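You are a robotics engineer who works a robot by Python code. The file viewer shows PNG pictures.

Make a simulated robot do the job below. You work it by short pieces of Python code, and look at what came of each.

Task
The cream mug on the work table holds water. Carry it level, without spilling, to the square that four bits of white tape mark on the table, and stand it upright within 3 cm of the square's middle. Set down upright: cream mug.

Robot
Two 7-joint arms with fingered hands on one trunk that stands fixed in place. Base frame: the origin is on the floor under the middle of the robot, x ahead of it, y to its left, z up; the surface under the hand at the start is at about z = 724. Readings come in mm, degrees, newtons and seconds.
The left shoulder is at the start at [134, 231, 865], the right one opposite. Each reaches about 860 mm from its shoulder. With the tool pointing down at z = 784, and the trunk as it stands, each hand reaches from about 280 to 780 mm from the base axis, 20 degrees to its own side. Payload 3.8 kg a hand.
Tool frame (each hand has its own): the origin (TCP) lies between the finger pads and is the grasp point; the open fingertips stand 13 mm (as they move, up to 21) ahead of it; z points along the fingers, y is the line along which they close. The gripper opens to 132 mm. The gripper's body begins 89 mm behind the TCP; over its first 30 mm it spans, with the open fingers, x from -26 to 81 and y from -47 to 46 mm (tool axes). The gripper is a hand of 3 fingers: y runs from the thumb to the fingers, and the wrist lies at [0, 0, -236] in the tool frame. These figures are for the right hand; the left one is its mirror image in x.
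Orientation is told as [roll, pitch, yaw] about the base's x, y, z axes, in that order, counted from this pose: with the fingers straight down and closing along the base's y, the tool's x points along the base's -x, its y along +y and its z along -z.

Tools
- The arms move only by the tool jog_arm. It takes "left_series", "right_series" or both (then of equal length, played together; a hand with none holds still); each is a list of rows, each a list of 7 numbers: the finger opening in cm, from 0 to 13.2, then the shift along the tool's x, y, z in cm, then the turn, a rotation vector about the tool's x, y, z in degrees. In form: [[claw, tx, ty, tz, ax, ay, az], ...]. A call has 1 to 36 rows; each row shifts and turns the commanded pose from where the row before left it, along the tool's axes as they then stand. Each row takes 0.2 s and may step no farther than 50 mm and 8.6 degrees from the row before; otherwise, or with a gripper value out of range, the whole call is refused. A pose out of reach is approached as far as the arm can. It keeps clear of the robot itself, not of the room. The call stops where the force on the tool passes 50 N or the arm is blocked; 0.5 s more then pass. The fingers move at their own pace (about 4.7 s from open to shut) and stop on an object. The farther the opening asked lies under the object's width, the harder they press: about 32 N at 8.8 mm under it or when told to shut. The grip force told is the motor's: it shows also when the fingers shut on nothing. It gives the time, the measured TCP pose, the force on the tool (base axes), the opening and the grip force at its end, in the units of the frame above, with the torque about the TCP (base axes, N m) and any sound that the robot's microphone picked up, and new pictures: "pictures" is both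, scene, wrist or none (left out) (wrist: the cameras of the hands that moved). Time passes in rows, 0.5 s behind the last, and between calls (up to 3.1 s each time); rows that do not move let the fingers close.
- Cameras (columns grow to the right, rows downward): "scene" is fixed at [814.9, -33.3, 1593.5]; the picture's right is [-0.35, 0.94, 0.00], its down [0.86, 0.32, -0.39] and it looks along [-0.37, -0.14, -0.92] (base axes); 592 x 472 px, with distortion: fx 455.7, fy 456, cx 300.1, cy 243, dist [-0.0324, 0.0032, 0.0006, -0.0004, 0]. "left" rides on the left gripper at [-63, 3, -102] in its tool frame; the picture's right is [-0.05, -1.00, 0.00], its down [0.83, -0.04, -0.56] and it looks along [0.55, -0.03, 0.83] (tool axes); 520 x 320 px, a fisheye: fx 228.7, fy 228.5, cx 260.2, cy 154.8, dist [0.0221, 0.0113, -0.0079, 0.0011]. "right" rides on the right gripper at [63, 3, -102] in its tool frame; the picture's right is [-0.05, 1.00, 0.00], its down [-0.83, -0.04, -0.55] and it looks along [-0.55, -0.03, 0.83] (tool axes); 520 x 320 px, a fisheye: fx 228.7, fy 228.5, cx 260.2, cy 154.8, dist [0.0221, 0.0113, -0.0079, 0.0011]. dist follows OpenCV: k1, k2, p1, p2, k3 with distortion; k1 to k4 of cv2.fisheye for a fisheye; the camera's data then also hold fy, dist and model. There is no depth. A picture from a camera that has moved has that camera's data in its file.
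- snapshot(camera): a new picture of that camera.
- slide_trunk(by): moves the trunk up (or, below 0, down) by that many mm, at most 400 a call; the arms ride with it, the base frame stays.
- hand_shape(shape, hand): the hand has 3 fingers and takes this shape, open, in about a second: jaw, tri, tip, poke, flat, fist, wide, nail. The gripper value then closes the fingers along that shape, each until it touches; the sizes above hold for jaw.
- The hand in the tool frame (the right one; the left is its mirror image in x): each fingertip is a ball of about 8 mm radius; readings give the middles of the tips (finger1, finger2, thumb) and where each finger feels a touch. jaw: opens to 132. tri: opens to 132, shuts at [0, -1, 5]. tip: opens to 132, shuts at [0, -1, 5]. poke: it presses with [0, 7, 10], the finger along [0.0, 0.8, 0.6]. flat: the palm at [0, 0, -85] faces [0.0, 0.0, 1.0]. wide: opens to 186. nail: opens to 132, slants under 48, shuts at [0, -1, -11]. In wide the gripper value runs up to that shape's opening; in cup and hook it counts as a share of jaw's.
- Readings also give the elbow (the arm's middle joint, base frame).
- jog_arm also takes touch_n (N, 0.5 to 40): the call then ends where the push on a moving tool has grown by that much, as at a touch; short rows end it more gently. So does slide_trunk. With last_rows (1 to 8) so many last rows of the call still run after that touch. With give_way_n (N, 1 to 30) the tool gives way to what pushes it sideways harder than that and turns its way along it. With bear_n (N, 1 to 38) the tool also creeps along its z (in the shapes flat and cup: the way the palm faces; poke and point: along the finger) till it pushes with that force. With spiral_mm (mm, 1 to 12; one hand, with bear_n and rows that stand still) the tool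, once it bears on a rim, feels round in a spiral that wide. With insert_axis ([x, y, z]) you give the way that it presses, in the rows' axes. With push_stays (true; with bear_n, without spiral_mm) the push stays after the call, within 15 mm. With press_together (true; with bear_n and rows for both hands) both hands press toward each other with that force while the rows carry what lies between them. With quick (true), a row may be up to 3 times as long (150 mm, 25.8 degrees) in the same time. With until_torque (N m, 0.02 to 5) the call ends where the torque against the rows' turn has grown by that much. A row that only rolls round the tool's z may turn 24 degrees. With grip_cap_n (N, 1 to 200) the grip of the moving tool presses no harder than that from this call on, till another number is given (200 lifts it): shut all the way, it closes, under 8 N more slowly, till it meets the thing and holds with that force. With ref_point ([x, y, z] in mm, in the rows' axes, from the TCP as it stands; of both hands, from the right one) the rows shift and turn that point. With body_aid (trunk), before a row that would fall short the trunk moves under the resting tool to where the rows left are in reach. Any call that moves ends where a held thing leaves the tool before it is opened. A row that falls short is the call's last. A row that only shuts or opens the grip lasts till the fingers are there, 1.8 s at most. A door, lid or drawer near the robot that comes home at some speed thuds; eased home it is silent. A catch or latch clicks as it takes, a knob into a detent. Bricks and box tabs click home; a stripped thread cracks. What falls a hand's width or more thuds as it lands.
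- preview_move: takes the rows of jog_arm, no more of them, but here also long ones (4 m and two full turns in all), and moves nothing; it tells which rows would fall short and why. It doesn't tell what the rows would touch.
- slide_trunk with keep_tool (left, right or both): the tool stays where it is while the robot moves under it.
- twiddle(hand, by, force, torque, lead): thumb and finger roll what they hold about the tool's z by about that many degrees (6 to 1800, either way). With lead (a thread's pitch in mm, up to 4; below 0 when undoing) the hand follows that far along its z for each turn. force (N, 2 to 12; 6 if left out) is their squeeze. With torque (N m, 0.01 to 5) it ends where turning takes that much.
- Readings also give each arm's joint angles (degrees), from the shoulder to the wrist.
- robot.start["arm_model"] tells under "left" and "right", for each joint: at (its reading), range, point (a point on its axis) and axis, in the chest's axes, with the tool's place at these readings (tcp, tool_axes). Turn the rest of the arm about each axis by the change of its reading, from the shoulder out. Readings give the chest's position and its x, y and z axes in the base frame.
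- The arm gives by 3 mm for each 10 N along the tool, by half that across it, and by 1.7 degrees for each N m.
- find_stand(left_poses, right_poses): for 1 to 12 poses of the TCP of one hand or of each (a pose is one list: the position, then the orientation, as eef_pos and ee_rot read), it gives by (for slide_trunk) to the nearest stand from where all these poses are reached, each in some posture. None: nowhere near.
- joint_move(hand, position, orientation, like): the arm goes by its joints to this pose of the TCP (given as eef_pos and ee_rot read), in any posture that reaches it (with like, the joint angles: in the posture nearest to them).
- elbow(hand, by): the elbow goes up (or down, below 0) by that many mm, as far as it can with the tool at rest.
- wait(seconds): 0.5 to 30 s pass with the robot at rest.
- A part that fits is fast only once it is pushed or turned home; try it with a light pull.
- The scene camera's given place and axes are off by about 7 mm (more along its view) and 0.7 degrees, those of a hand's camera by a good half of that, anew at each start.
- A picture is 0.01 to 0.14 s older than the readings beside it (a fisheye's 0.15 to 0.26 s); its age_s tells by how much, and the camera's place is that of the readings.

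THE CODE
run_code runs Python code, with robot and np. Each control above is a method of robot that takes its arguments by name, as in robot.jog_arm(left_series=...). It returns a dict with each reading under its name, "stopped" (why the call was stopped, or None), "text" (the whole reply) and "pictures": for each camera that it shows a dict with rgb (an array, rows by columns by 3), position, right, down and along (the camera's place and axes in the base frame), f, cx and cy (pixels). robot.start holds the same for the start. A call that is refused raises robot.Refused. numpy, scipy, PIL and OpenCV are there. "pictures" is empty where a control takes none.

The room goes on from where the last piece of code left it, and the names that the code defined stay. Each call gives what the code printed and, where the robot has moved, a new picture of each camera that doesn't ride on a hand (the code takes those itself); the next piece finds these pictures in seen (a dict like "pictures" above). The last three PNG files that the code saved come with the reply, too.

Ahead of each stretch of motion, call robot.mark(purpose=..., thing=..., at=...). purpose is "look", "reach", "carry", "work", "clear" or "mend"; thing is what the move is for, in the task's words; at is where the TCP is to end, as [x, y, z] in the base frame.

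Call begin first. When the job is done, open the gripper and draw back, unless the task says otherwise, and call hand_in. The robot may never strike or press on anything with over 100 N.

Request:
begin()

```text
The code runs in /workdir/runs/start0.
time_s: 0.0
left_eef_pos: [371.9, 4.1, 965.4]
left_ee_rot: [0.0, 0.0, 0.0]
left_force: [-0.1, -0.4, 0.2]
left_moment: [0.0, 0.0, -0.01]
left_grip_width: 132.0
left_gripper_force: 0.0
left_shape: jaw
left_fingertips: [[-12.7, 74.6, 4.9], [12.2, 74.0, 4.9], [0.0, -74.5, 4.0]]
left_joint angles: [164.5, 44.6, -59.7, 92.8, -50.2, 115.2, 9.4]
left_elbow: [394.2, 267.7, 1057.3]
right_eef_pos: [498.3, -346.6, 885.6]
right_ee_rot: [0.0, 0.0, 0.0]
right_force: [-0.6, -0.1, 0.6]
right_moment: [-0.01, 0.01, -0.01]
right_grip_width: 132.0
right_gripper_force: 0.0
right_shape: jaw
right_fingertips: [[11.5, 74.0, 4.5], [-12.1, 73.5, 4.6], [-0.4, -74.7, 4.5]]
right_joint angles: [163.4, 94.0, -88.3, 95.6, -65.7, 115.2, 129.6]
right_elbow: [281.1, -494.6, 980.8]
trunk travel left (down, up): [-149.0, 332.0]
chest position: [90.6, 0.9, 853.5]
chest axes: [[0.7502, 0.0003, -0.6612], [-0.0004, 1.0, 0.0], [0.6612, 0.0003, 0.7502]]
at 0 s; pictures: scene
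```

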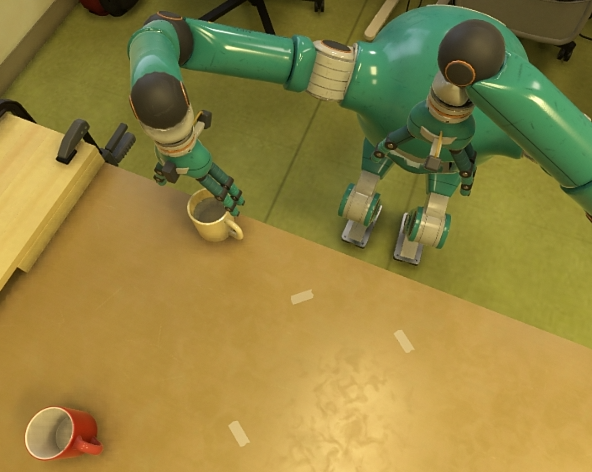

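```python
from PIL import Image
import cv2
print(robot.start.keys())
P={}
for c in ['scene','left','right']:
    r=robot.snapshot(camera=c)
    p=r['pictures'][c]; P[c]=p
    print(c,{k:v for k,v in p.items() if k!='rgb'})
    im=Image.fromarray(p['rgb']); im.resize((im.width*2,im.height*2),Image.LANCZOS).save(c+'.png')
print(robot.start['arm_model'])
```

```text
dict_keys(['stopped', 'text', 'time_s', 'left_eef_pos', 'left_ee_rot', 'left_force', 'left_moment', 'left_grip_width', 'left_gripper_force', 'left_shape', 'left_fingertips', 'left_joint angles', 'left_elbow', 'right_eef_pos', 'right_ee_rot', 'right_force', 'right_moment', 'right_grip_width', 'right_gripper_force', 'right_shape', 'right_fingertips', 'right_joint angles', 'right_elbow', 'trunk travel left (down, up)', 'chest position', 'chest axes', 'pictures', 'arm_model'])
scene {'position': array([ 814.9,  -33.3, 1593.5]), 'right': array([-0.3512,  0.9363,  0.    ]), 'down': array([ 0.8603,  0.3227, -0.3947]), 'along': array([-0.3696, -0.1386, -0.9188]), 'f': 455.7, 'cx': 300.1, 'cy': 243.0, 'fy': 456.0, 'dist': array([-0.0324,  0.0032,  0.0006, -0.0004,  0.    ]), 'model': 'radial', 'age_s': 0.034}
left {'position': array([ 433.5,    6.3, 1066.9]), 'right': array([ 5.370e-02, -9.985e-01,  4.000e-04]), 'down': array([-0.8298, -0.0444,  0.5562]), 'along': array([-0.5555, -0.0303, -0.8311]), 'f': 228.7, 'cx': 260.2, 'cy': 154.8, 'fy': 228.5, 'dist': array([ 0.0221,  0.0113, -0.0079,  0.0011]), 'model': 'fisheye', 'age_s': 0.243}
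right {'position': array([ 438.3, -344. ,  986.7]), 'right': array([ 5.140e-02,  9.987e-01, -4.000e-04]), 'down': array([ 0.8314, -0.0426,  0.554 ]), 'along': array([ 0.5533, -0.0288, -0.8325]), 'f': 228.7, 'cx': 260.2, 'cy': 154.8, 'fy': 228.5, 'dist': array([ 0.0221,  0.0113, -0.0079,  0.0011]), 'model': 'fisheye', 'age_s': 0.183}
{'left': {'at': [164.52, 44.64, -59.68, 92.79, -50.16, 115.16, 9.36], 'range': [[-66.0, 170.0], [-23.0, 147.0], [-147.0, 147.0], [2.0, 144.0], [-164.0, 164.0], [-115.0, 115.0], [-172.0, 172.0]], 'point': [[20.0, 173.9, 0.0], [25.4, 231.1, 38.3], [48.4, 249.2, 130.5], [90.6, 265.4, 353.5], [59.8, 184.6, 403.2], [-19.4, 3.9, 448.1], [16.9, 3.9, 406.9]], 'axis': [[0.0, -0.9553, -0.2955], [-0.9637, -0.0789, 0.255], [-0.2369, -0.1876, -0.9533], [0.894, -0.4262, -0.1383], [0.3914, 0.8931, -0.2219], [0.7402, -0.1623, 0.6525], [-0.6612, 0.0001, 0.7502]], 'slides': [False, False, False, False, False, False, False], 'tcp': [136.8, 3.8, 270.8], 'tool_axes': [[-0.7502, -0.0004, -0.6612], [-0.0002, 1.0, -0.0003], [0.6612, -0.0001, -0.7502]]}, 'right': {'at': [163.36, 94.01, -88.27, 95.56, -65.72, 115.16, 129.61], 'range': [[-66.0, 170.0], [-23.0, 147.0], [-147.0, 147.0], [2.0, 144.0], [-164.0, 164.0], [-115.0, 115.0], [-172.0, 172.0]], 'point': [[20.0, -173.9, 0.0], [25.8, -231.1, 38.2], [32.2, -314.8, 86.2], [54.3, -495.5, 222.8], [80.0, -464.6, 314.1], [129.0, -347.7, 471.9], [165.3, -347.7, 430.6]], 'axis': [[0.0, -0.9553, 0.2955], [0.9581, -0.0846, -0.2735], [0.0653, -0.8656, 0.4964], [-0.9661, 0.0696, 0.2485], [0.2421, 0.5774, 0.7797], [-0.4786, 0.7701, -0.4217], [0.661, -0.0002, -0.7504]], 'slides': [False, False, False, False, False, False, False], 'tcp': [285.2, -347.8, 294.5], 'tool_axes': [[-0.7504, -0.0004, -0.661], [-0.0001, 1.0, -0.0004], [0.661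, -0.0002, -0.7504]]}}
at 0 s; pictures: scene.png, left.png, right.png
```

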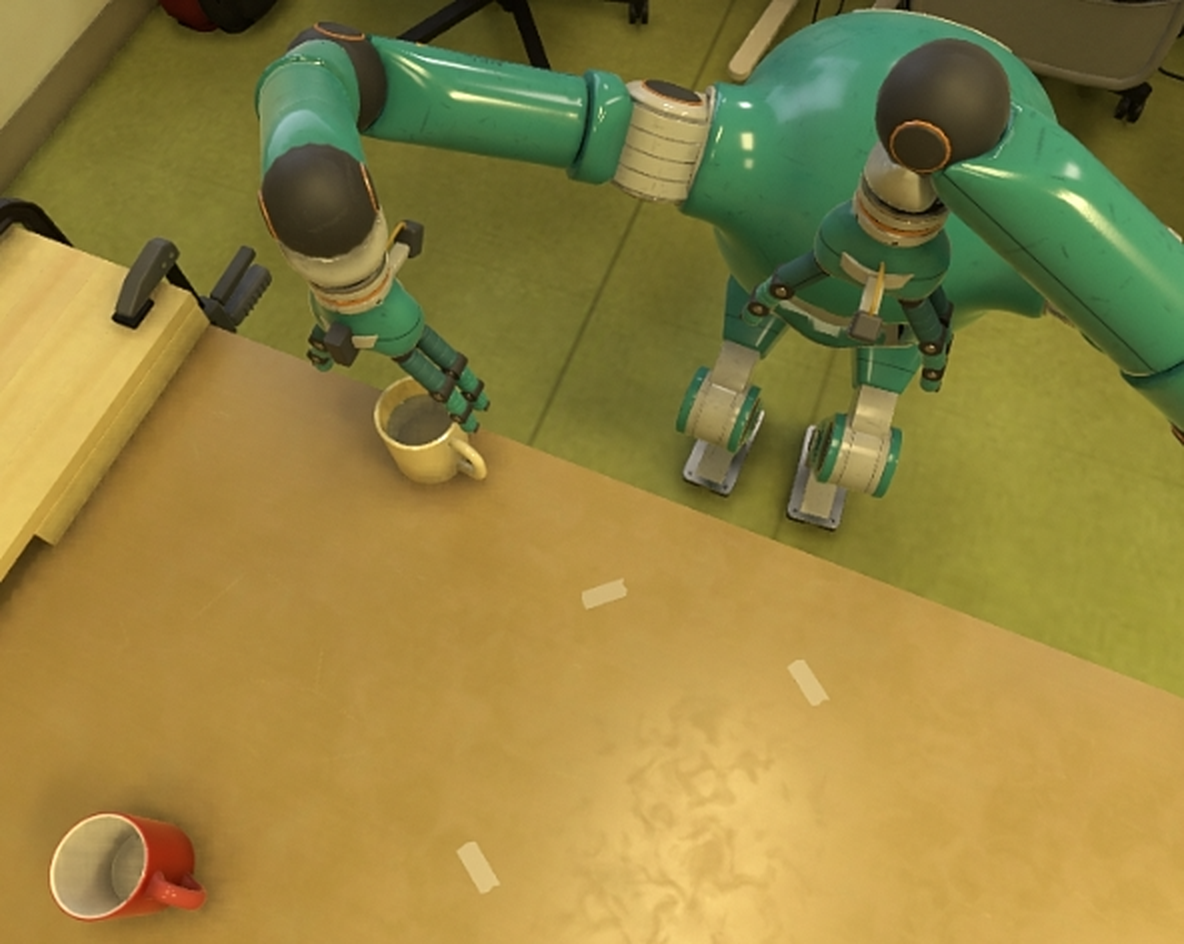

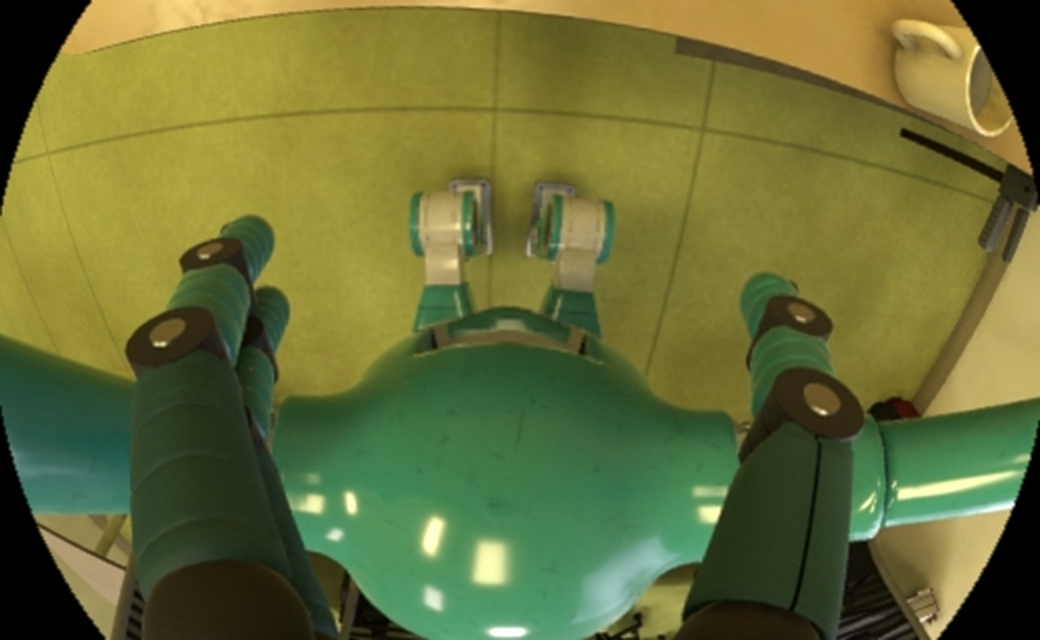

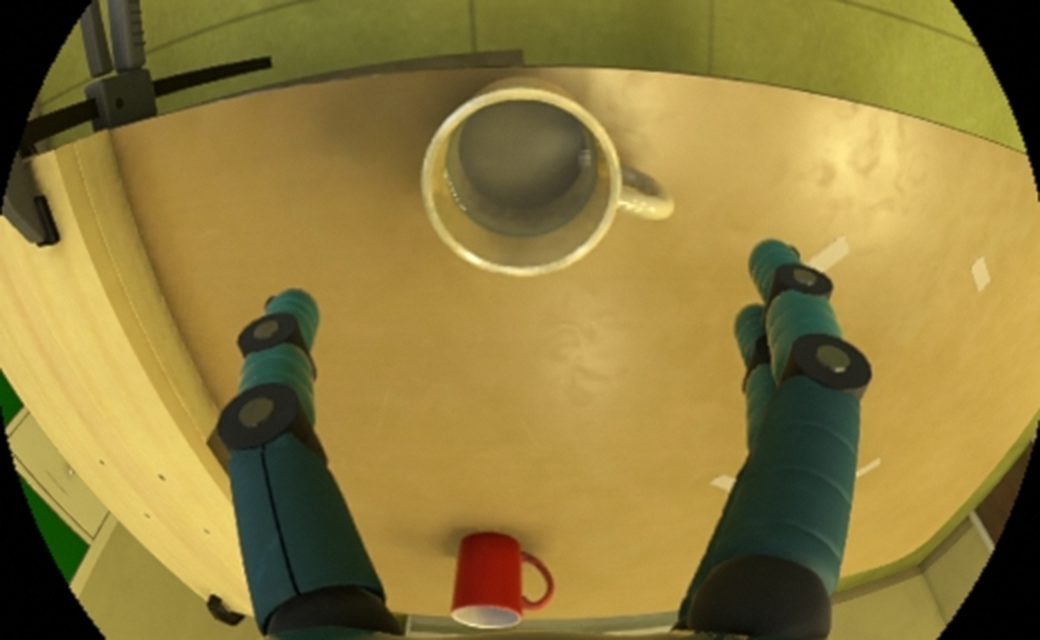

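```python
def ray(p,u,v):
    K=np.array([[p['f'],0,p['cx']],[0,p['fy'],p['cy']],[0,0,1.]])
    pt=np.array([[[u,v]]],float)
    if p['model']=='fisheye': n=cv2.fisheye.undistortPoints(pt,K,np.array(p['dist']))[0,0]
    else: n=cv2.undistortPoints(pt,K,np.array(p['dist']))[0,0]
    d=n[0]*p['right']+n[1]*p['down']+p['along']
    return d/np.linalg.norm(d)
def onz(p,u,v,z=724):
    d=ray(p,u,v); return p['position']+d*(z-p['position'][2])/d[2]
def proj(p,X):
    X=np.atleast_2d(X).astype(float)-p['position']
    c=np.stack([X@p['right'],X@p['down'],X@p['along']],1)
    K=np.array([[p['f'],0,p['cx']],[0,p['fy'],p['cy']],[0,0,1.]])
    if p['model']=='fisheye': o,_=cv2.fisheye.projectPoints(c[None],np.zeros(3),np.zeros(3),K,np.array(p['dist']))
    else: o,_=cv2.projectPoints(c,np.zeros(3),np.zeros(3),K,np.array(p['dist']))
    return o.reshape(-1,2)
for uv in [(302,297),(404,341),(239,433.5)]: print('scene',onz(P['scene'],*uv))
for uv in [(415,127),(490,137),(361,242),(434,234)]: print('right',onz(P['right'],*uv))
def crop(p,box,s,name):
    im=Image.fromarray(p['rgb']).crop(box); im.resize((im.width*s,im.height*s),Image.BICUBIC).save(name)
crop(P['scene'],(170,170,270,260),10,'a.png')
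crop(P['right'],(195,20,355,150),6,'b.png')
crop(P['scene'],(200,260,480,472),4,'c.png')
```

```text
scene [ 572.51201825 -120.16953111  724.        ]
scene [585.78147006  92.40025117 724.        ]
scene [ 846.19751971 -136.91113821  724.        ]
right [ 575.21542227 -121.75433031  724.        ]
right [594.57535544  86.06006962 724.        ]
right [ 849.84353084 -147.57173148  724.        ]
right [874.65802788  71.55609023 724.        ]
at 0 s; pictures: a.png, b.png, c.png
```

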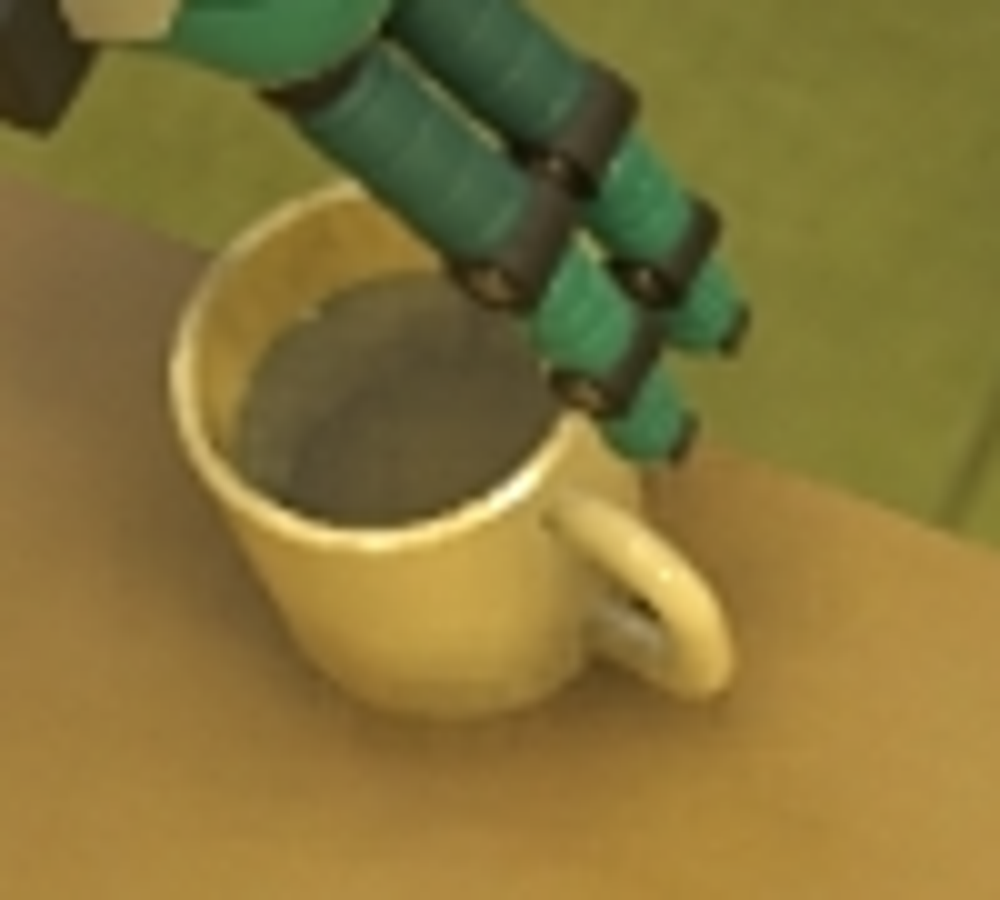

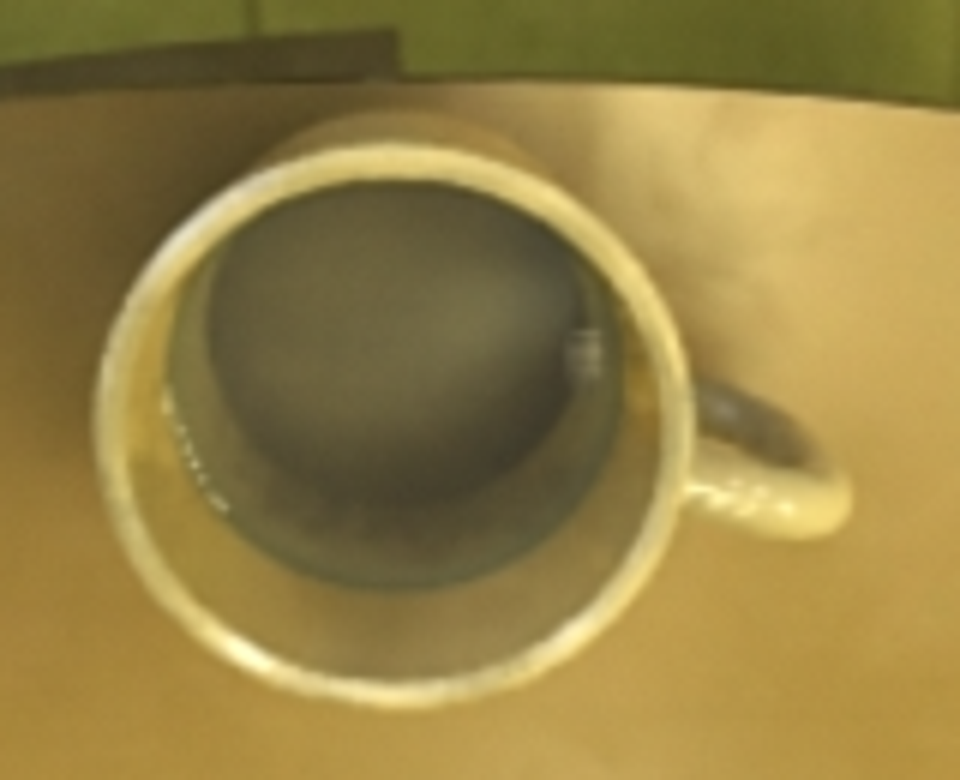

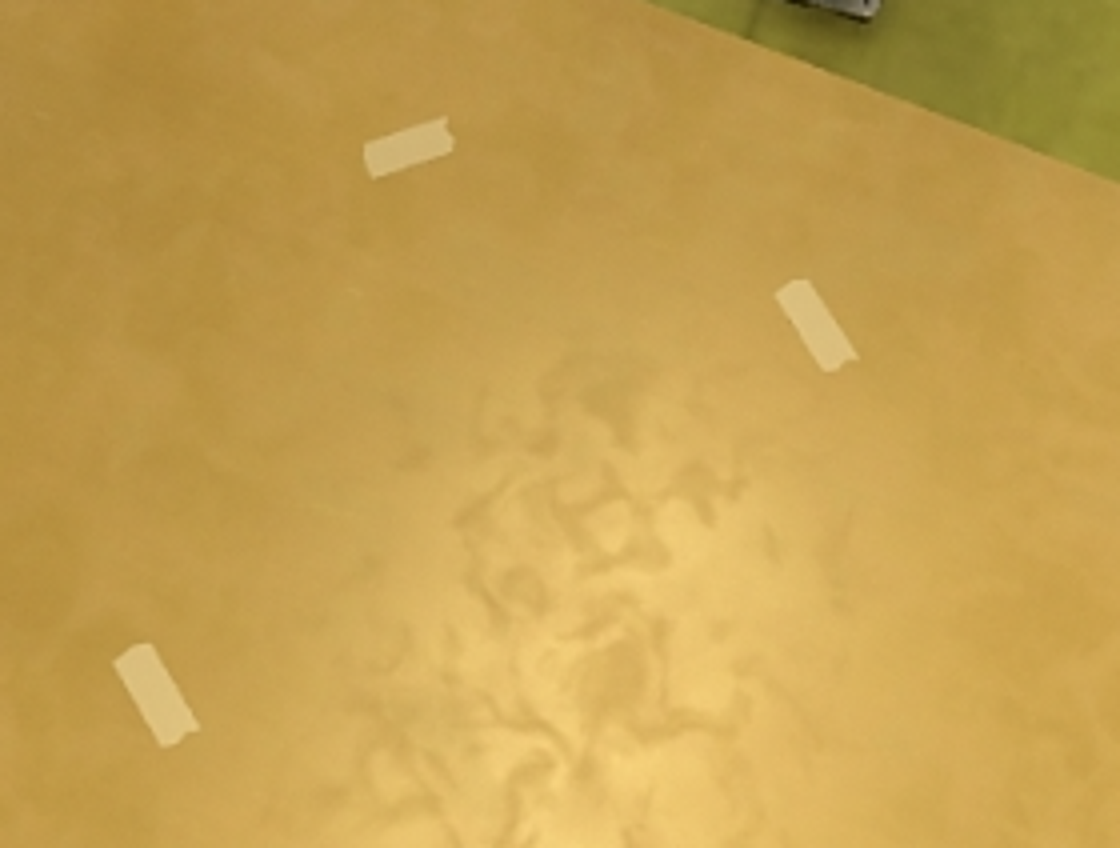

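```python
from scipy.optimize import least_squares
rs=np.array([(172,370),(200,280),(260,220),(340,180),(190,450),(250,520),(370,552),(470,530),(540,480)])/10+[170,170]-0.5
rr=np.array([(95,420),(130,290),(230,185),(390,143),(540,180),(650,280),(697,420),(660,570),(540,680),(400,710),(250,675),(140,570)])/6+[195,20]-0.5
def res(x):
    o=[]
    for p,pts in((P['scene'],rs),(P['right'],rr)):
        for u,v in pts:
            q=onz(p,u,v,x[2]); o.append(np.hypot(*(q[:2]-x[:2]))-x[3])
    return o
s=least_squares(res,[480,-340,810,40]); print(s.x,np.round(s.fun,1))
for z in (800,810,820,830):
  for p,pts in((P['scene'],rs),(P['right'],rr)):
    q=np.array([onz(p,u,v,z)[:2] for u,v in pts])
    t=least_squares(lambda x:np.hypot(*(q-x[:2]).T)-x[2],[480,-340,40]); print(z,t.x.round(1),np.abs(t.fun).max().round(1))
crop(P['left'],(430,0,520,80),10,'a.png')
print('handle',onz(P['right'],195+850/6,20+505/6,780),onz(P['right'],195+690/6,20+490/6,800))
print('bottom',onz(P['scene'],170+44,170+72),onz(P['right'],195+400/6,20+110/6))
print('edge',[onz(P['scene'],*uv).round() for uv in [(110,164),(270,224),(590,348)]], onz(P['right'],280,34))
```

```text
[ 493.9320746  -345.86540797  817.9634327    39.34626482] [-1.3  0.   0.9  2.8 -1.9 -0.9  0.3  1.9  2.9  0.3  0.2  0.1 -1.  -1.6
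 -1.8 -1.3 -0.4  0.2  0.   0.5  0. ]
800 [ 483.9 -350.9   42. ] 0.3
800 [ 500.5 -347.    43.1] 0.6
810 [ 488.1 -346.9   41.5] 0.3
810 [ 497.1 -346.8   40.8] 0.6
820 [ 492.2 -342.9   41. ] 0.3
820 [ 493.8 -346.6   38.5] 0.5
830 [ 496.4 -338.9   40.5] 0.3
830 [ 490.5 -346.5   36.2] 0.5
handle [ 519.40398048 -272.50342189  780.        ] [ 508.91328596 -304.16965551  800.        ]
bottom [ 525.90553418 -332.99384789  724.        ] [ 459.59401668 -343.58376034  724.        ]
edge [array([ 434., -635.,  724.]), array([ 447., -239.,  724.]), array([475., 432., 724.])] [ 455.42878177 -323.30318149  724.        ]
at 0 s; pictures: a.png
```

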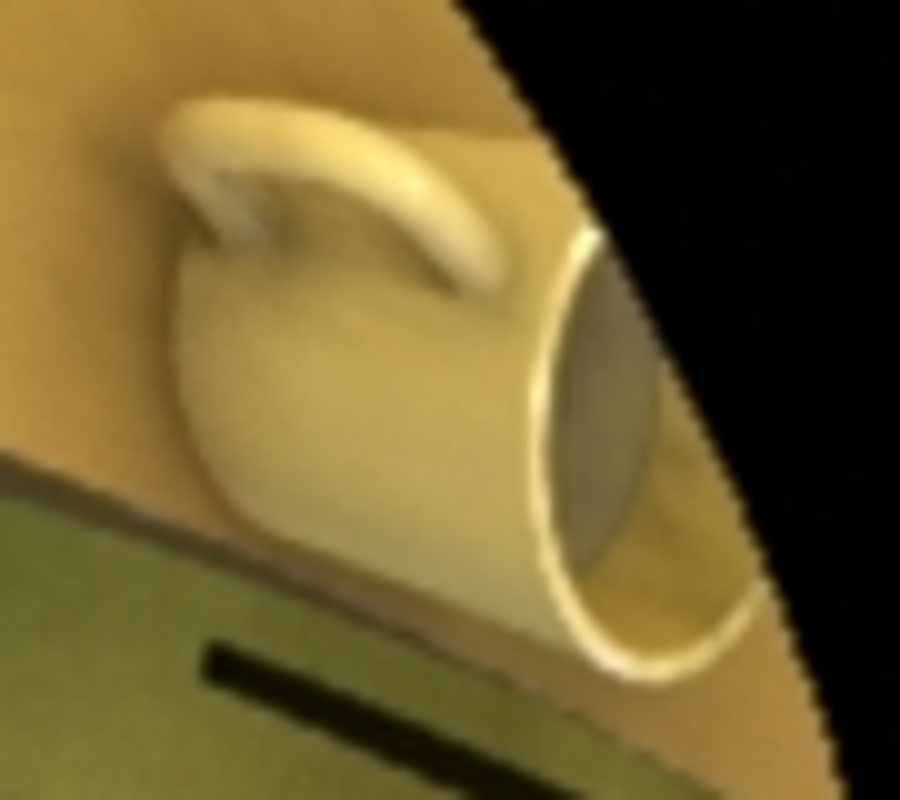

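```python
from scipy.spatial.transform import Rotation as Ro, Slerp
R0=np.diag([-1.,1,-1])
def Rof(rpy): return Ro.from_euler('xyz',rpy,degrees=True).as_matrix()@R0
def rpyof(R): return Ro.from_matrix(R@R0.T).as_euler('xyz',degrees=True)
p=P['right']; tcp=np.array(robot.start['right_eef_pos'])
for nm,(u,v),x in [('f dist',(803,277),21),('f mid',(833,357),22),('t dist',(265,330),10),('t mid',(255,410),11),('ftip',(772,262),12),('ttip',(293,310),0)]:
    d=R0.T@ray(p,u/2,v/2); o=R0.T@(p['position']-tcp); print(nm,(o+d*(x-o[0])/d[0]).round(1))
# check of rim with left camera
for z,c,r in [(805,(498.8,-347),42),(810,(497,-346.8),40.8),(815,(495.4,-346.7),39.6),(820,(493.8,-346.6),38.5)]:
    pts=np.array([(530,430),(545,300),(585,225),(545,580),(590,660),(650,688),(720,655),(765,595)])/10+[430,0]-.5
    print(z,[round(float(np.hypot(*(onz(P['left'],u,v,z)[:2]-c))-r),1) for u,v in pts])
for tilt in (0,15,25,35):
  for yaw in (50,65):
    o=[0,-tilt,yaw]
    r=robot.find_stand(right_poses=[[496,-347,780]+o,[496,-347,830]+o,[718,-24,830]+o,[718,-24,780]+o])
    print(tilt,yaw,Rof(o)[:,2].round(2),r['text'])
```

```text
f dist [ 21.   53.2 -35.5]
f mid [ 22.   44.6 -59.3]
t dist [ 10.  -55.1 -29.6]
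t mid [ 11.  -44.5 -54.3]
ftip [ 12.   60.1 -13. ]
ttip [  0.  -62.   -6.3]
805 [-3.0, -8.6, -14.0, 6.9, 12.7, 16.2, 16.4, 14.5]
810 [2.3, -1.7, -6.9, 9.2, 12.5, 13.8, 11.9, 8.9]
815 [8.3, 5.4, 0.3, 12.6, 13.4, 12.3, 8.0, 3.6]
820 [14.4, 12.5, 7.4, 16.5, 15.1, 11.6, 4.8, -1.4]
0 50 [ 0.  0. -1.] by: None
0 65 [ 0.  0. -1.] by: None
15 50 [ 0.17  0.2  -0.97] by: None
15 65 [ 0.11  0.23 -0.97] by: None
25 50 [ 0.27  0.32 -0.91] by: 0.0
25 65 [ 0.18  0.38 -0.91] by: 0.0
35 50 [ 0.37  0.44 -0.82] by: 0.0
35 65 [ 0.24  0.52 -0.82] by: 0.0
at 0 s; pictures: scene
```

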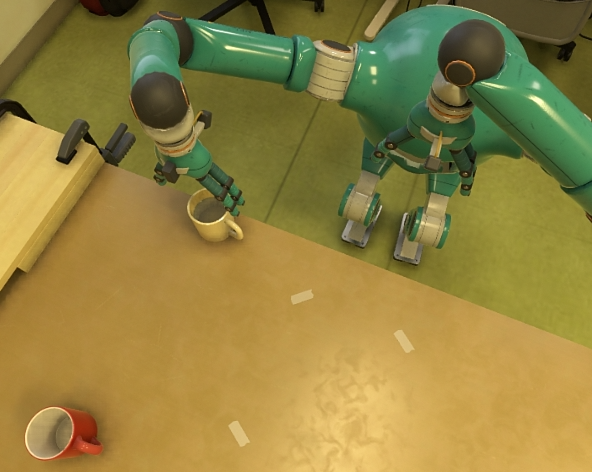

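```python
from PIL import ImageDraw
def overlay(p,pts,name,s=2):
    im=Image.fromarray(p['rgb']); im=im.resize((im.width*s,im.height*s),Image.LANCZOS); d=ImageDraw.Draw(im)
    for u,v in (proj(p,np.array(pts))+.5)*s: d.ellipse([u-1.5,v-1.5,u+1.5,v+1.5],fill=(255,0,255))
    im.save(name)
def circ(c,r,z,n=36): return [[c[0]+r*np.cos(a),c[1]+r*np.sin(a),z] for a in np.linspace(0,2*np.pi,n,endpoint=False)]
st=robot.start
tips=[np.array(st[h+'_eef_pos'])+R0@np.array(t) for h in('left','right') for t in st[h+'_fingertips']]
m=circ((497,-346.8),41,810)+circ((497,-346.8),38,724)
overlay(P['scene'],m+tips,'a.png');overlay(P['left'],m+tips[:3],'b.png');overlay(P['right'],m+tips[3:],'c.png')
```

```text
at 0 s; pictures: a.png, b.png, c.png
```

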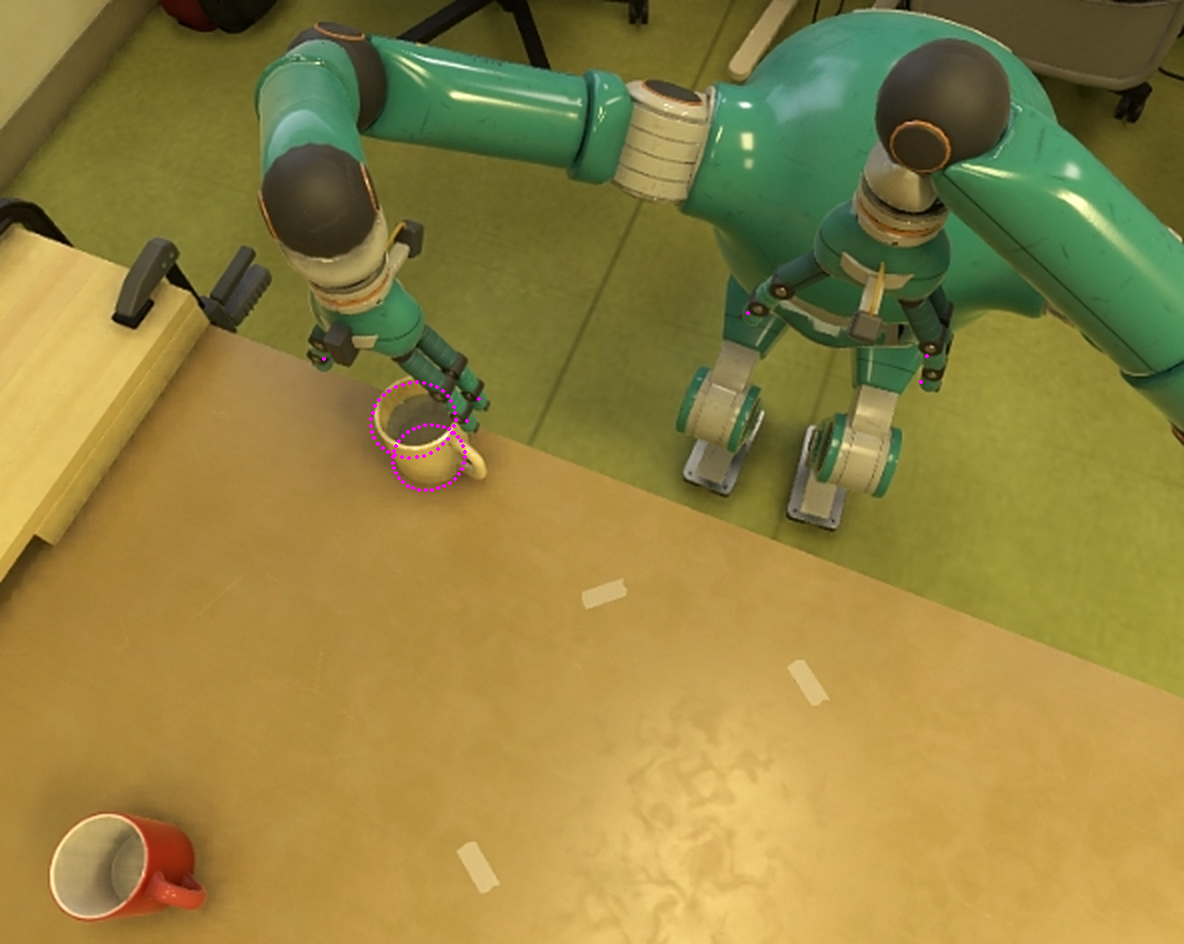

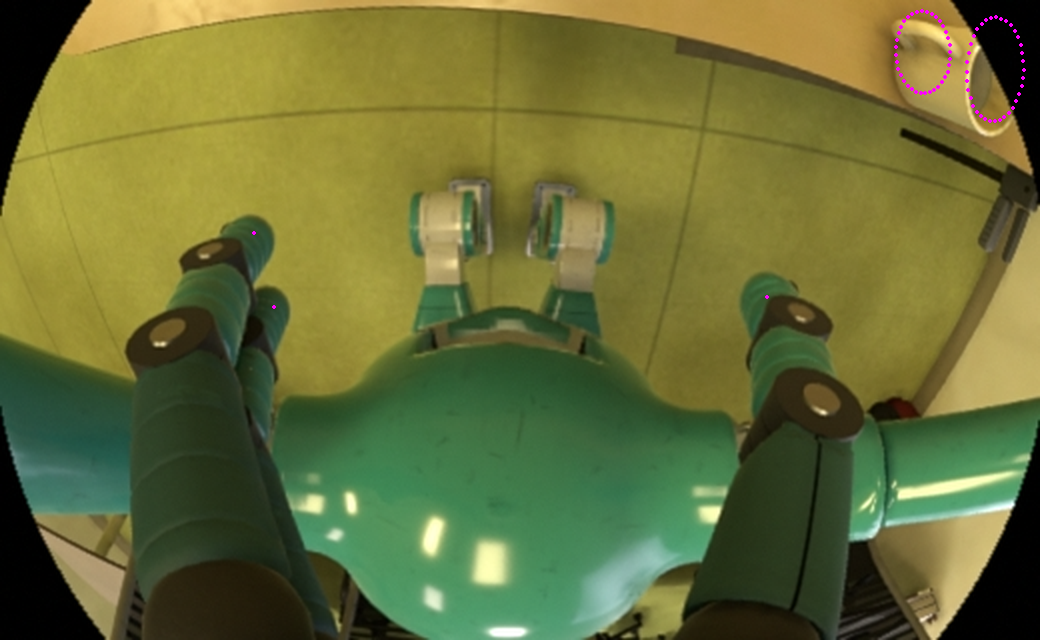

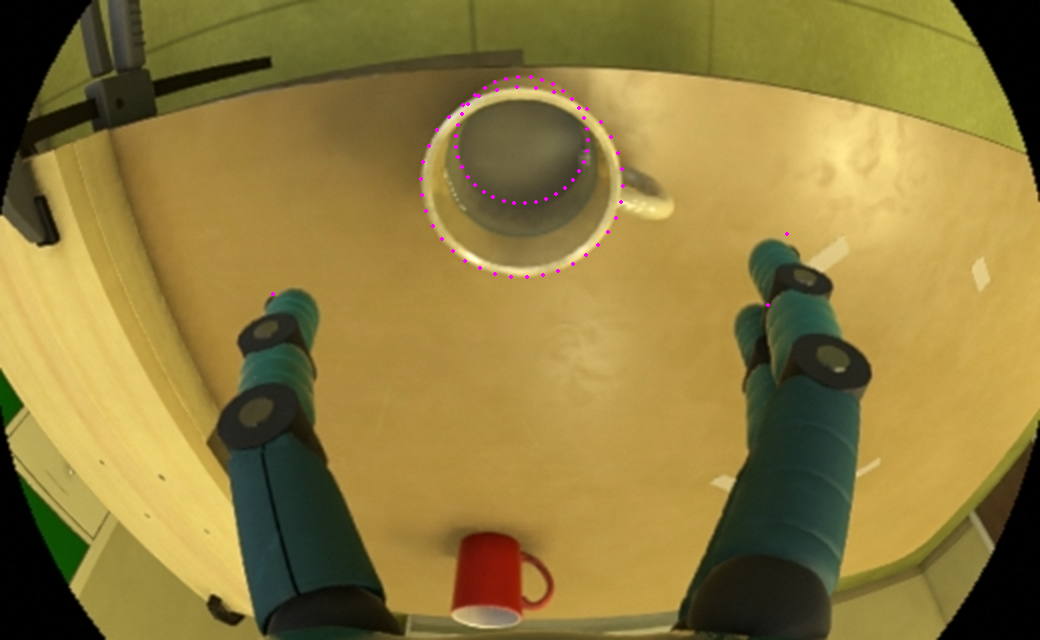

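```python
def adj(p,x,R=np.eye(3)):
    q=dict(p); q['position']=p['position']+R@np.array(x[:3]); M=Ro.from_rotvec(R@np.radians(x[3:6])).as_matrix()
    for k in('right','down','along'): q[k]=M@p[k]
    return q
tr=np.array([(773,263),(754,325),(294,313)])/2-.5
tl=np.array([(249,240),(269,306),(766,297)])/2-.5
ts=np.array([(931,382),(759,314),(482,402),(470,423),(323,362)])/2-.5
tsX=[tips[0],tips[2],tips[3],tips[4],tips[5]]
rl=np.array([(530,430),(545,300),(585,225),(545,580),(590,660),(650,688),(720,655),(765,595)])/10+[430,0]-.5
tapeS=np.array([(409,149),(817,326),(156,695)])/4+[200,260]-.5
tapeR=np.array([(829,255),(980,273)])/2-.5
def res(x):
    S,L,Rr=adj(P['scene'],x[:6]),adj(P['left'],x[6:12],R0),adj(P['right'],x[12:18],R0)
    c=x[18:22]; zt=x[22]
    o=list(x[:3]/5)+list(x[3:6]/.5)+list(x[6:9]/3)+list(x[9:12]/.3)+list(x[12:15]/3)+list(x[15:18]/.3)+[(zt-724)/3]
    for p,pts,sg in ((S,rs,1),(Rr,rr,.7),(L,rl,2.5)):
        o+=[(np.hypot(*(onz(p,u,v,c[2])[:2]-c[:2]))-c[3])/sg for u,v in pts]
    o+=list((proj(Rr,tips[3:])-tr).ravel()/1.)+list((proj(L,tips[:3])-tl).ravel()/1.)+list((proj(S,tsX)-ts).ravel()/1.)
    for a,b in zip(tapeS,tapeR): o+=list((proj(Rr,onz(S,*a,zt))[0]-b)/1.)
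    return o
s=least_squares(res,[0]*18+[495,-346,812,41,724]); x=s.x
print(x.round(2)); print(np.round(s.fun,1))
S=adj(P['scene'],x[:6]); CR=x[12:18]; Rr=adj(P['right'],CR,R0); CS=x[:6]
T=[onz(S,*a,x[22]) for a in tapeS]; print(np.round(T),(T[1]+T[2])/2)
print([onz(Rr,*uv,x[22]).round() for uv in [(361,242),(434,234)]])
print('handle',onz(Rr,195+850/6,20+505/6,780),onz(Rr,195+690/6,20+490/6,800))
```

```text
[-1.8200e+00 -5.3700e+00 -1.0580e+01 -5.0000e-02  3.1000e-01  0.0000e+00
 -4.0000e-02 -5.4000e-01  7.8000e-01  2.3000e-01 -1.4000e-01 -6.0000e-02
  1.0900e+01  2.2000e-01 -5.0600e+00  3.9000e-01  1.0000e-02  8.0000e-02
  4.8675e+02 -3.4798e+02  8.1334e+02  4.1200e+01  7.2451e+02]
[-0.4 -1.1 -2.1 -0.1  0.6  0.  -0.  -0.2  0.3  0.8 -0.5 -0.2  3.6  0.1
 -1.7  1.3  0.   0.3  0.2 -0.1  0.1 -0.5 -0.  -0.2  0.3  0.  -0.1 -0.6
 -0.   0.3  0.7 -0.1 -0.4 -0.6 -0.1  0.5  0.7 -0.2  0.  -0.7 -0.1  0.4
 -0.2  0.5  0.6  0.7  0.3 -0.1  0.4 -1.1  0.9  0.2 -0.7  0.4  0.2 -2.3
  0.4  1.8 -0.8  0.9 -0.1  1.1 -2.3  0.1 -0.4 -0.3 -0.1  0.4  0.5 -0.3
 -1.9  1.4  0.4 -0.4]
[[ 568. -126.  725.]
 [ 582.   84.  725.]
 [ 839. -143.  725.]] [710.67680183 -29.17017878 724.51048723]
[array([ 844., -147.,  725.]), array([867.,  72., 725.])]
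handle [ 510.36896077 -272.2748366   780.        ] [ 499.85740939 -304.34633965  800.        ]
at 0 s; pictures: none, as the robot has not moved
```

```python
for nm,(u,v),xx in [('f dist',(803,277),21),('f mid',(833,357),22),('t dist',(265,330),10),('t mid',(255,410),11)]:
    d=R0.T@ray(Rr,u/2,v/2); o=R0.T@(Rr['position']-tcp); print(nm,(o+d*(xx-o[0])/d[0]).round(1))
def rows(p0,Ra,poses,claw):
    out=[]; p=np.array(p0,float); R=Ra
    for i,(q,Q) in enumerate(poses):
        c=claw[i] if hasattr(claw,'__len__') else claw
        out.append([float(c)]+list(map(float,R.T@(q-p)/10))+list(map(float,Ro.from_matrix(R.T@Q).as_rotvec(degrees=True))))
        p,R=np.array(q,float),Q
    return out
MUG=np.array([487,-348.]); GOAL=np.array([712,-29.])
for tilt,yaw in [(25,55),(30,55),(35,55),(30,65)]:
    Rg=Rof([0,-tilt,yaw])
    ps=[(np.array([*MUG,830]),Rg),(np.array([*MUG,785]),Rg),(np.array([*MUG,825]),Rg),(np.array([*GOAL,825]),Rg),(np.array([*GOAL,780]),Rg),(np.array([*(GOAL+20),825]),Rg)]
    print(tilt,yaw,robot.preview_move(right_series=rows(tcp,R0,ps,13.2))['text'])
```

```text
f dist [ 21.   66.8 -21.9]
f mid [ 22.   56.4 -52.1]
t dist [ 10.  -68.3 -19.4]
t mid [ 11.  -55.3 -49.3]
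25 55 every row is in reach
right fingertips at the last pose, as now bent (base frame): [[667.0, 25.0, 815.0], [679.0, 43.0, 825.0], [795.0, -52.0, 821.0]]
30 55 every row is in reach
right fingertips at the last pose, as now bent (base frame): [[667.0, 26.0, 814.0], [679.0, 43.0, 826.0], [795.0, -51.0, 821.0]]
35 55 every row is in reach
right fingertips at the last pose, as now bent (base frame): [[668.0, 27.0, 814.0], [679.0, 43.0, 827.0], [795.0, -51.0, 821.0]]
30 65 every row is in reach
right fingertips at the last pose, as now bent (base frame): [[662.0, 14.0, 814.0], [671.0, 33.0, 826.0], [801.0, -40.0, 821.0]]
at 0 s; pictures: scene
```

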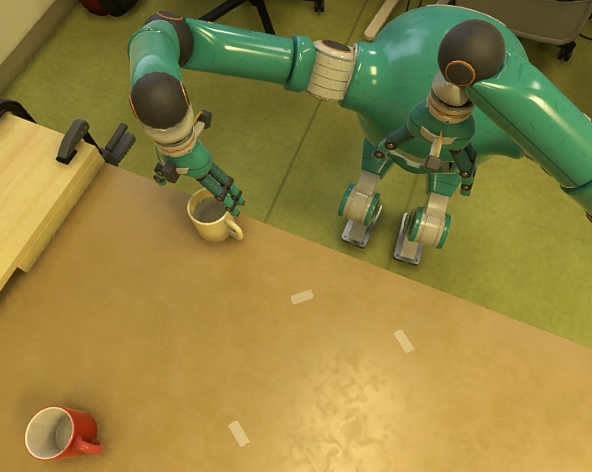

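```python
def ease(n): return (1-np.cos(np.pi*np.arange(1,n+1)/n))/2
def line(p0,Ra,p1,Rb,n):
    sl=Slerp([0,1],Ro.from_matrix([Ra,Rb]))
    return [(np.array(p0)+(np.array(p1)-p0)*t,sl(min(t,1)).as_matrix()) for t in ease(n)]
YAW=58; Rg=Rof([0,-28,YAW]); fw=np.array([np.cos(np.radians(YAW)),np.sin(np.radians(YAW)),0])
G=np.array([*MUG,786])-2.2*fw
PRE=G-52*Rg[:,2]
rw=rows(tcp,R0,line(tcp,R0,PRE,Rg,13),13.2)
robot.mark(purpose='reach',thing='cream mug',at=[float(v) for v in G])
r=robot.jog_arm(right_series=rw,pictures='both'); print(r['text']); print(PRE)
def show(r,c,zb=724.5):
    R=Rof(r['right_ee_rot']); t=np.array(r['right_eef_pos'])
    tp=[t+R@np.array(k) for k in r['right_fingertips']]
    m=circ(c,41.2,zb+88.8)+circ(c,38,zb)
    pr=adj(robot.snapshot(camera='right')['pictures']['right'],CR,R); psn=adj(robot.snapshot(camera='scene')['pictures']['scene'],CS)
    overlay(pr,m+tp,'a.png'); overlay(psn,m+tp,'b.png'); return pr,psn
pr,psn=show(r,MUG)
```

```text
time_s: 3.1
left_eef_pos: [371.9, 4.1, 965.4]
left_ee_rot: [0.0, 0.0, 0.0]
left_force: [-0.3, 0.5, 1.3]
left_moment: [0.03, -0.02, 0.02]
left_grip_width: 132.0
left_gripper_force: 0.3
left_shape: jaw
left_fingertips: [[-12.7, 74.6, 4.9], [12.2, 74.0, 4.9], [0.0, -74.5, 4.0]]
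left_joint angles: [164.5, 44.7, -59.7, 92.8, -50.2, 115.1, 9.4]
left_elbow: [394.2, 267.7, 1057.3]
right_eef_pos: [472.9, -370.2, 831.5]
right_ee_rot: [-0.1, -27.9, 58.3]
right_force: [0.5, -0.3, 0.2]
right_moment: [0.01, 0.01, 0.0]
right_grip_width: 132.0
right_gripper_force: 0.0
right_shape: jaw
right_fingertips: [[11.5, 74.0, 4.5], [-12.1, 73.5, 4.6], [-0.4, -74.7, 4.5]]
right_joint angles: [149.8, 120.9, -82.6, 109.8, -56.4, 88.3, 58.2]
right_elbow: [153.7, -549.0, 920.4]
right joints allow a turn about the tool's z of: [110.0, -230.0]
trunk travel left (down, up): [-149.0, 332.0]
chest position: [90.5, 0.9, 853.6]
chest axes: [[0.7503, 0.0, -0.6611], [0.0, 1.0, 0.0], [0.6611, 0.0, 0.7503]]
[ 472.89751231 -370.56869799  831.91327483]
at 3 s; pictures: scene, a.png, b.png
```

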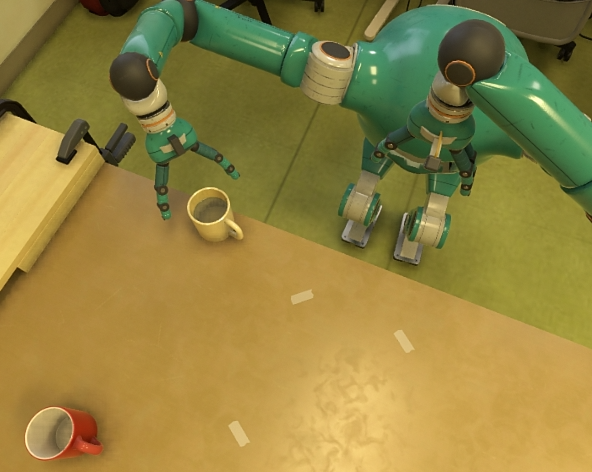

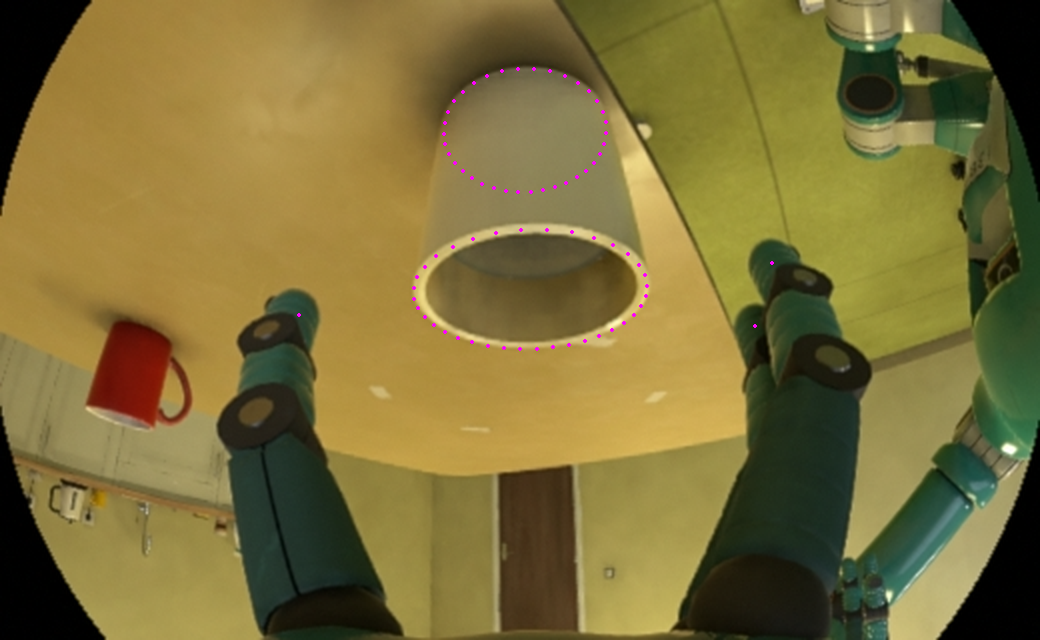

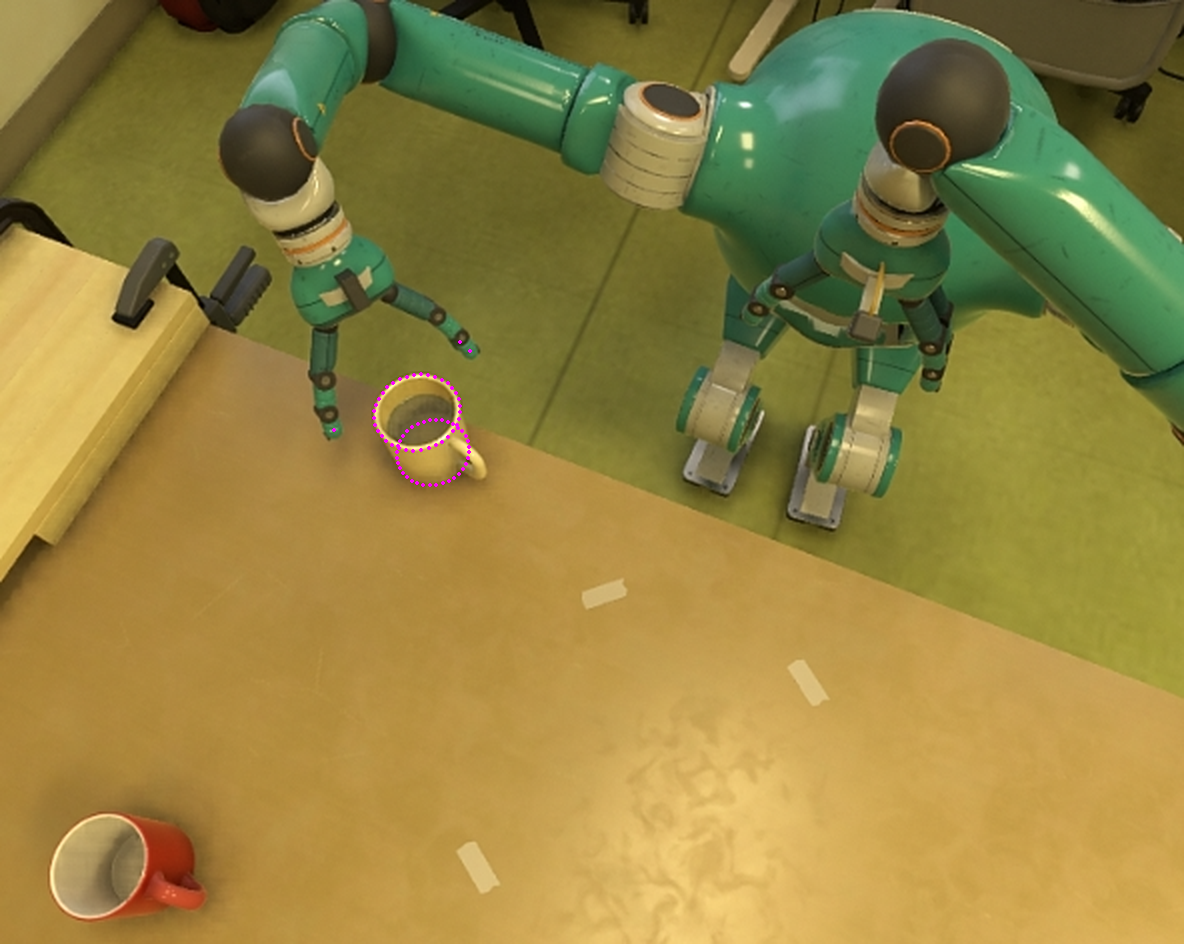

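```python
print([onz(pr,u/2-.5,v/2-.5,724.5).round() for u,v in [(380,392),(475,429),(656,397),(596,343)]])
MUG=np.array([486.5,-349.]); G=np.array([*MUG,785])-2.2*fw
rw=rows(PRE,Rg,line(PRE,Rg,G,Rg,7),np.linspace(13.2,10.2,8)[1:])
r=robot.jog_arm(right_series=rw)
def brief(r): print(r['stopped'],'\n'.join(l for l in r['text'].split('\n') if not l.startswith(('left','chest','trunk'))))
brief(r)
if r['stopped'] is None and np.linalg.norm(r['right_force'])<3:
    r=robot.jog_arm(right_series=[[7.0,0,0,0,0,0,0],[7.0,0,0,0,0,0,0]],grip_cap_n=25); brief(r)
pr,psn=show(r,MUG)
```

```text
[array([ 840., -140.,  724.]), array([862.,  66., 724.]), array([579.,  87., 724.]), array([ 566., -118.,  724.])]
None time_s: 5.0
right_eef_pos: [485.5, -351.0, 784.3]
right_ee_rot: [0.0, -28.0, 58.1]
right_force: [0.6, -0.8, -0.5]
right_moment: [0.0, 0.04, 0.02]
right_grip_width: 102.8
right_gripper_force: 0.0
right_shape: jaw
right_fingertips: [[12.3, 56.3, 6.3], [-12.0, 56.6, 6.5], [-0.3, -57.5, 5.5]]
right_joint angles: [144.9, 120.6, -86.4, 114.8, -58.6, 78.4, 58.5]
right_elbow: [156.3, -545.2, 925.2]
right joints allow a turn about the tool's z of: [110.0, -230.0]
None time_s: 6.5
right_eef_pos: [485.1, -351.0, 784.3]
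right_ee_rot: [0.0, -28.0, 58.1]
right_force: [-0.9, 0.5, 0.1]
right_mean force: [-0.63, 0.34, 0.01]
right_moment: [-0.01, 0.01, 0.03]
right_grip_width: 72.2
right_gripper_force: 10.9
right_shape: jaw
right_fingertips: [[12.0, 41.5, 5.2], [-11.8, 43.3, 4.9], [-0.2, -47.5, 4.3]]
right_touch: [[9.9, 37.7, 5.5], [-11.2, 37.5, 4.7], [-0.9, -40.6, 3.9]]
right_joint angles: [144.9, 120.7, -86.4, 114.9, -58.6, 78.4, 58.5]
right_elbow: [157.4, -549.7, 919.8]
right joints allow a turn about the tool's z of: [110.0, -230.0]
at 6 s; pictures: scene, a.png, b.png
```

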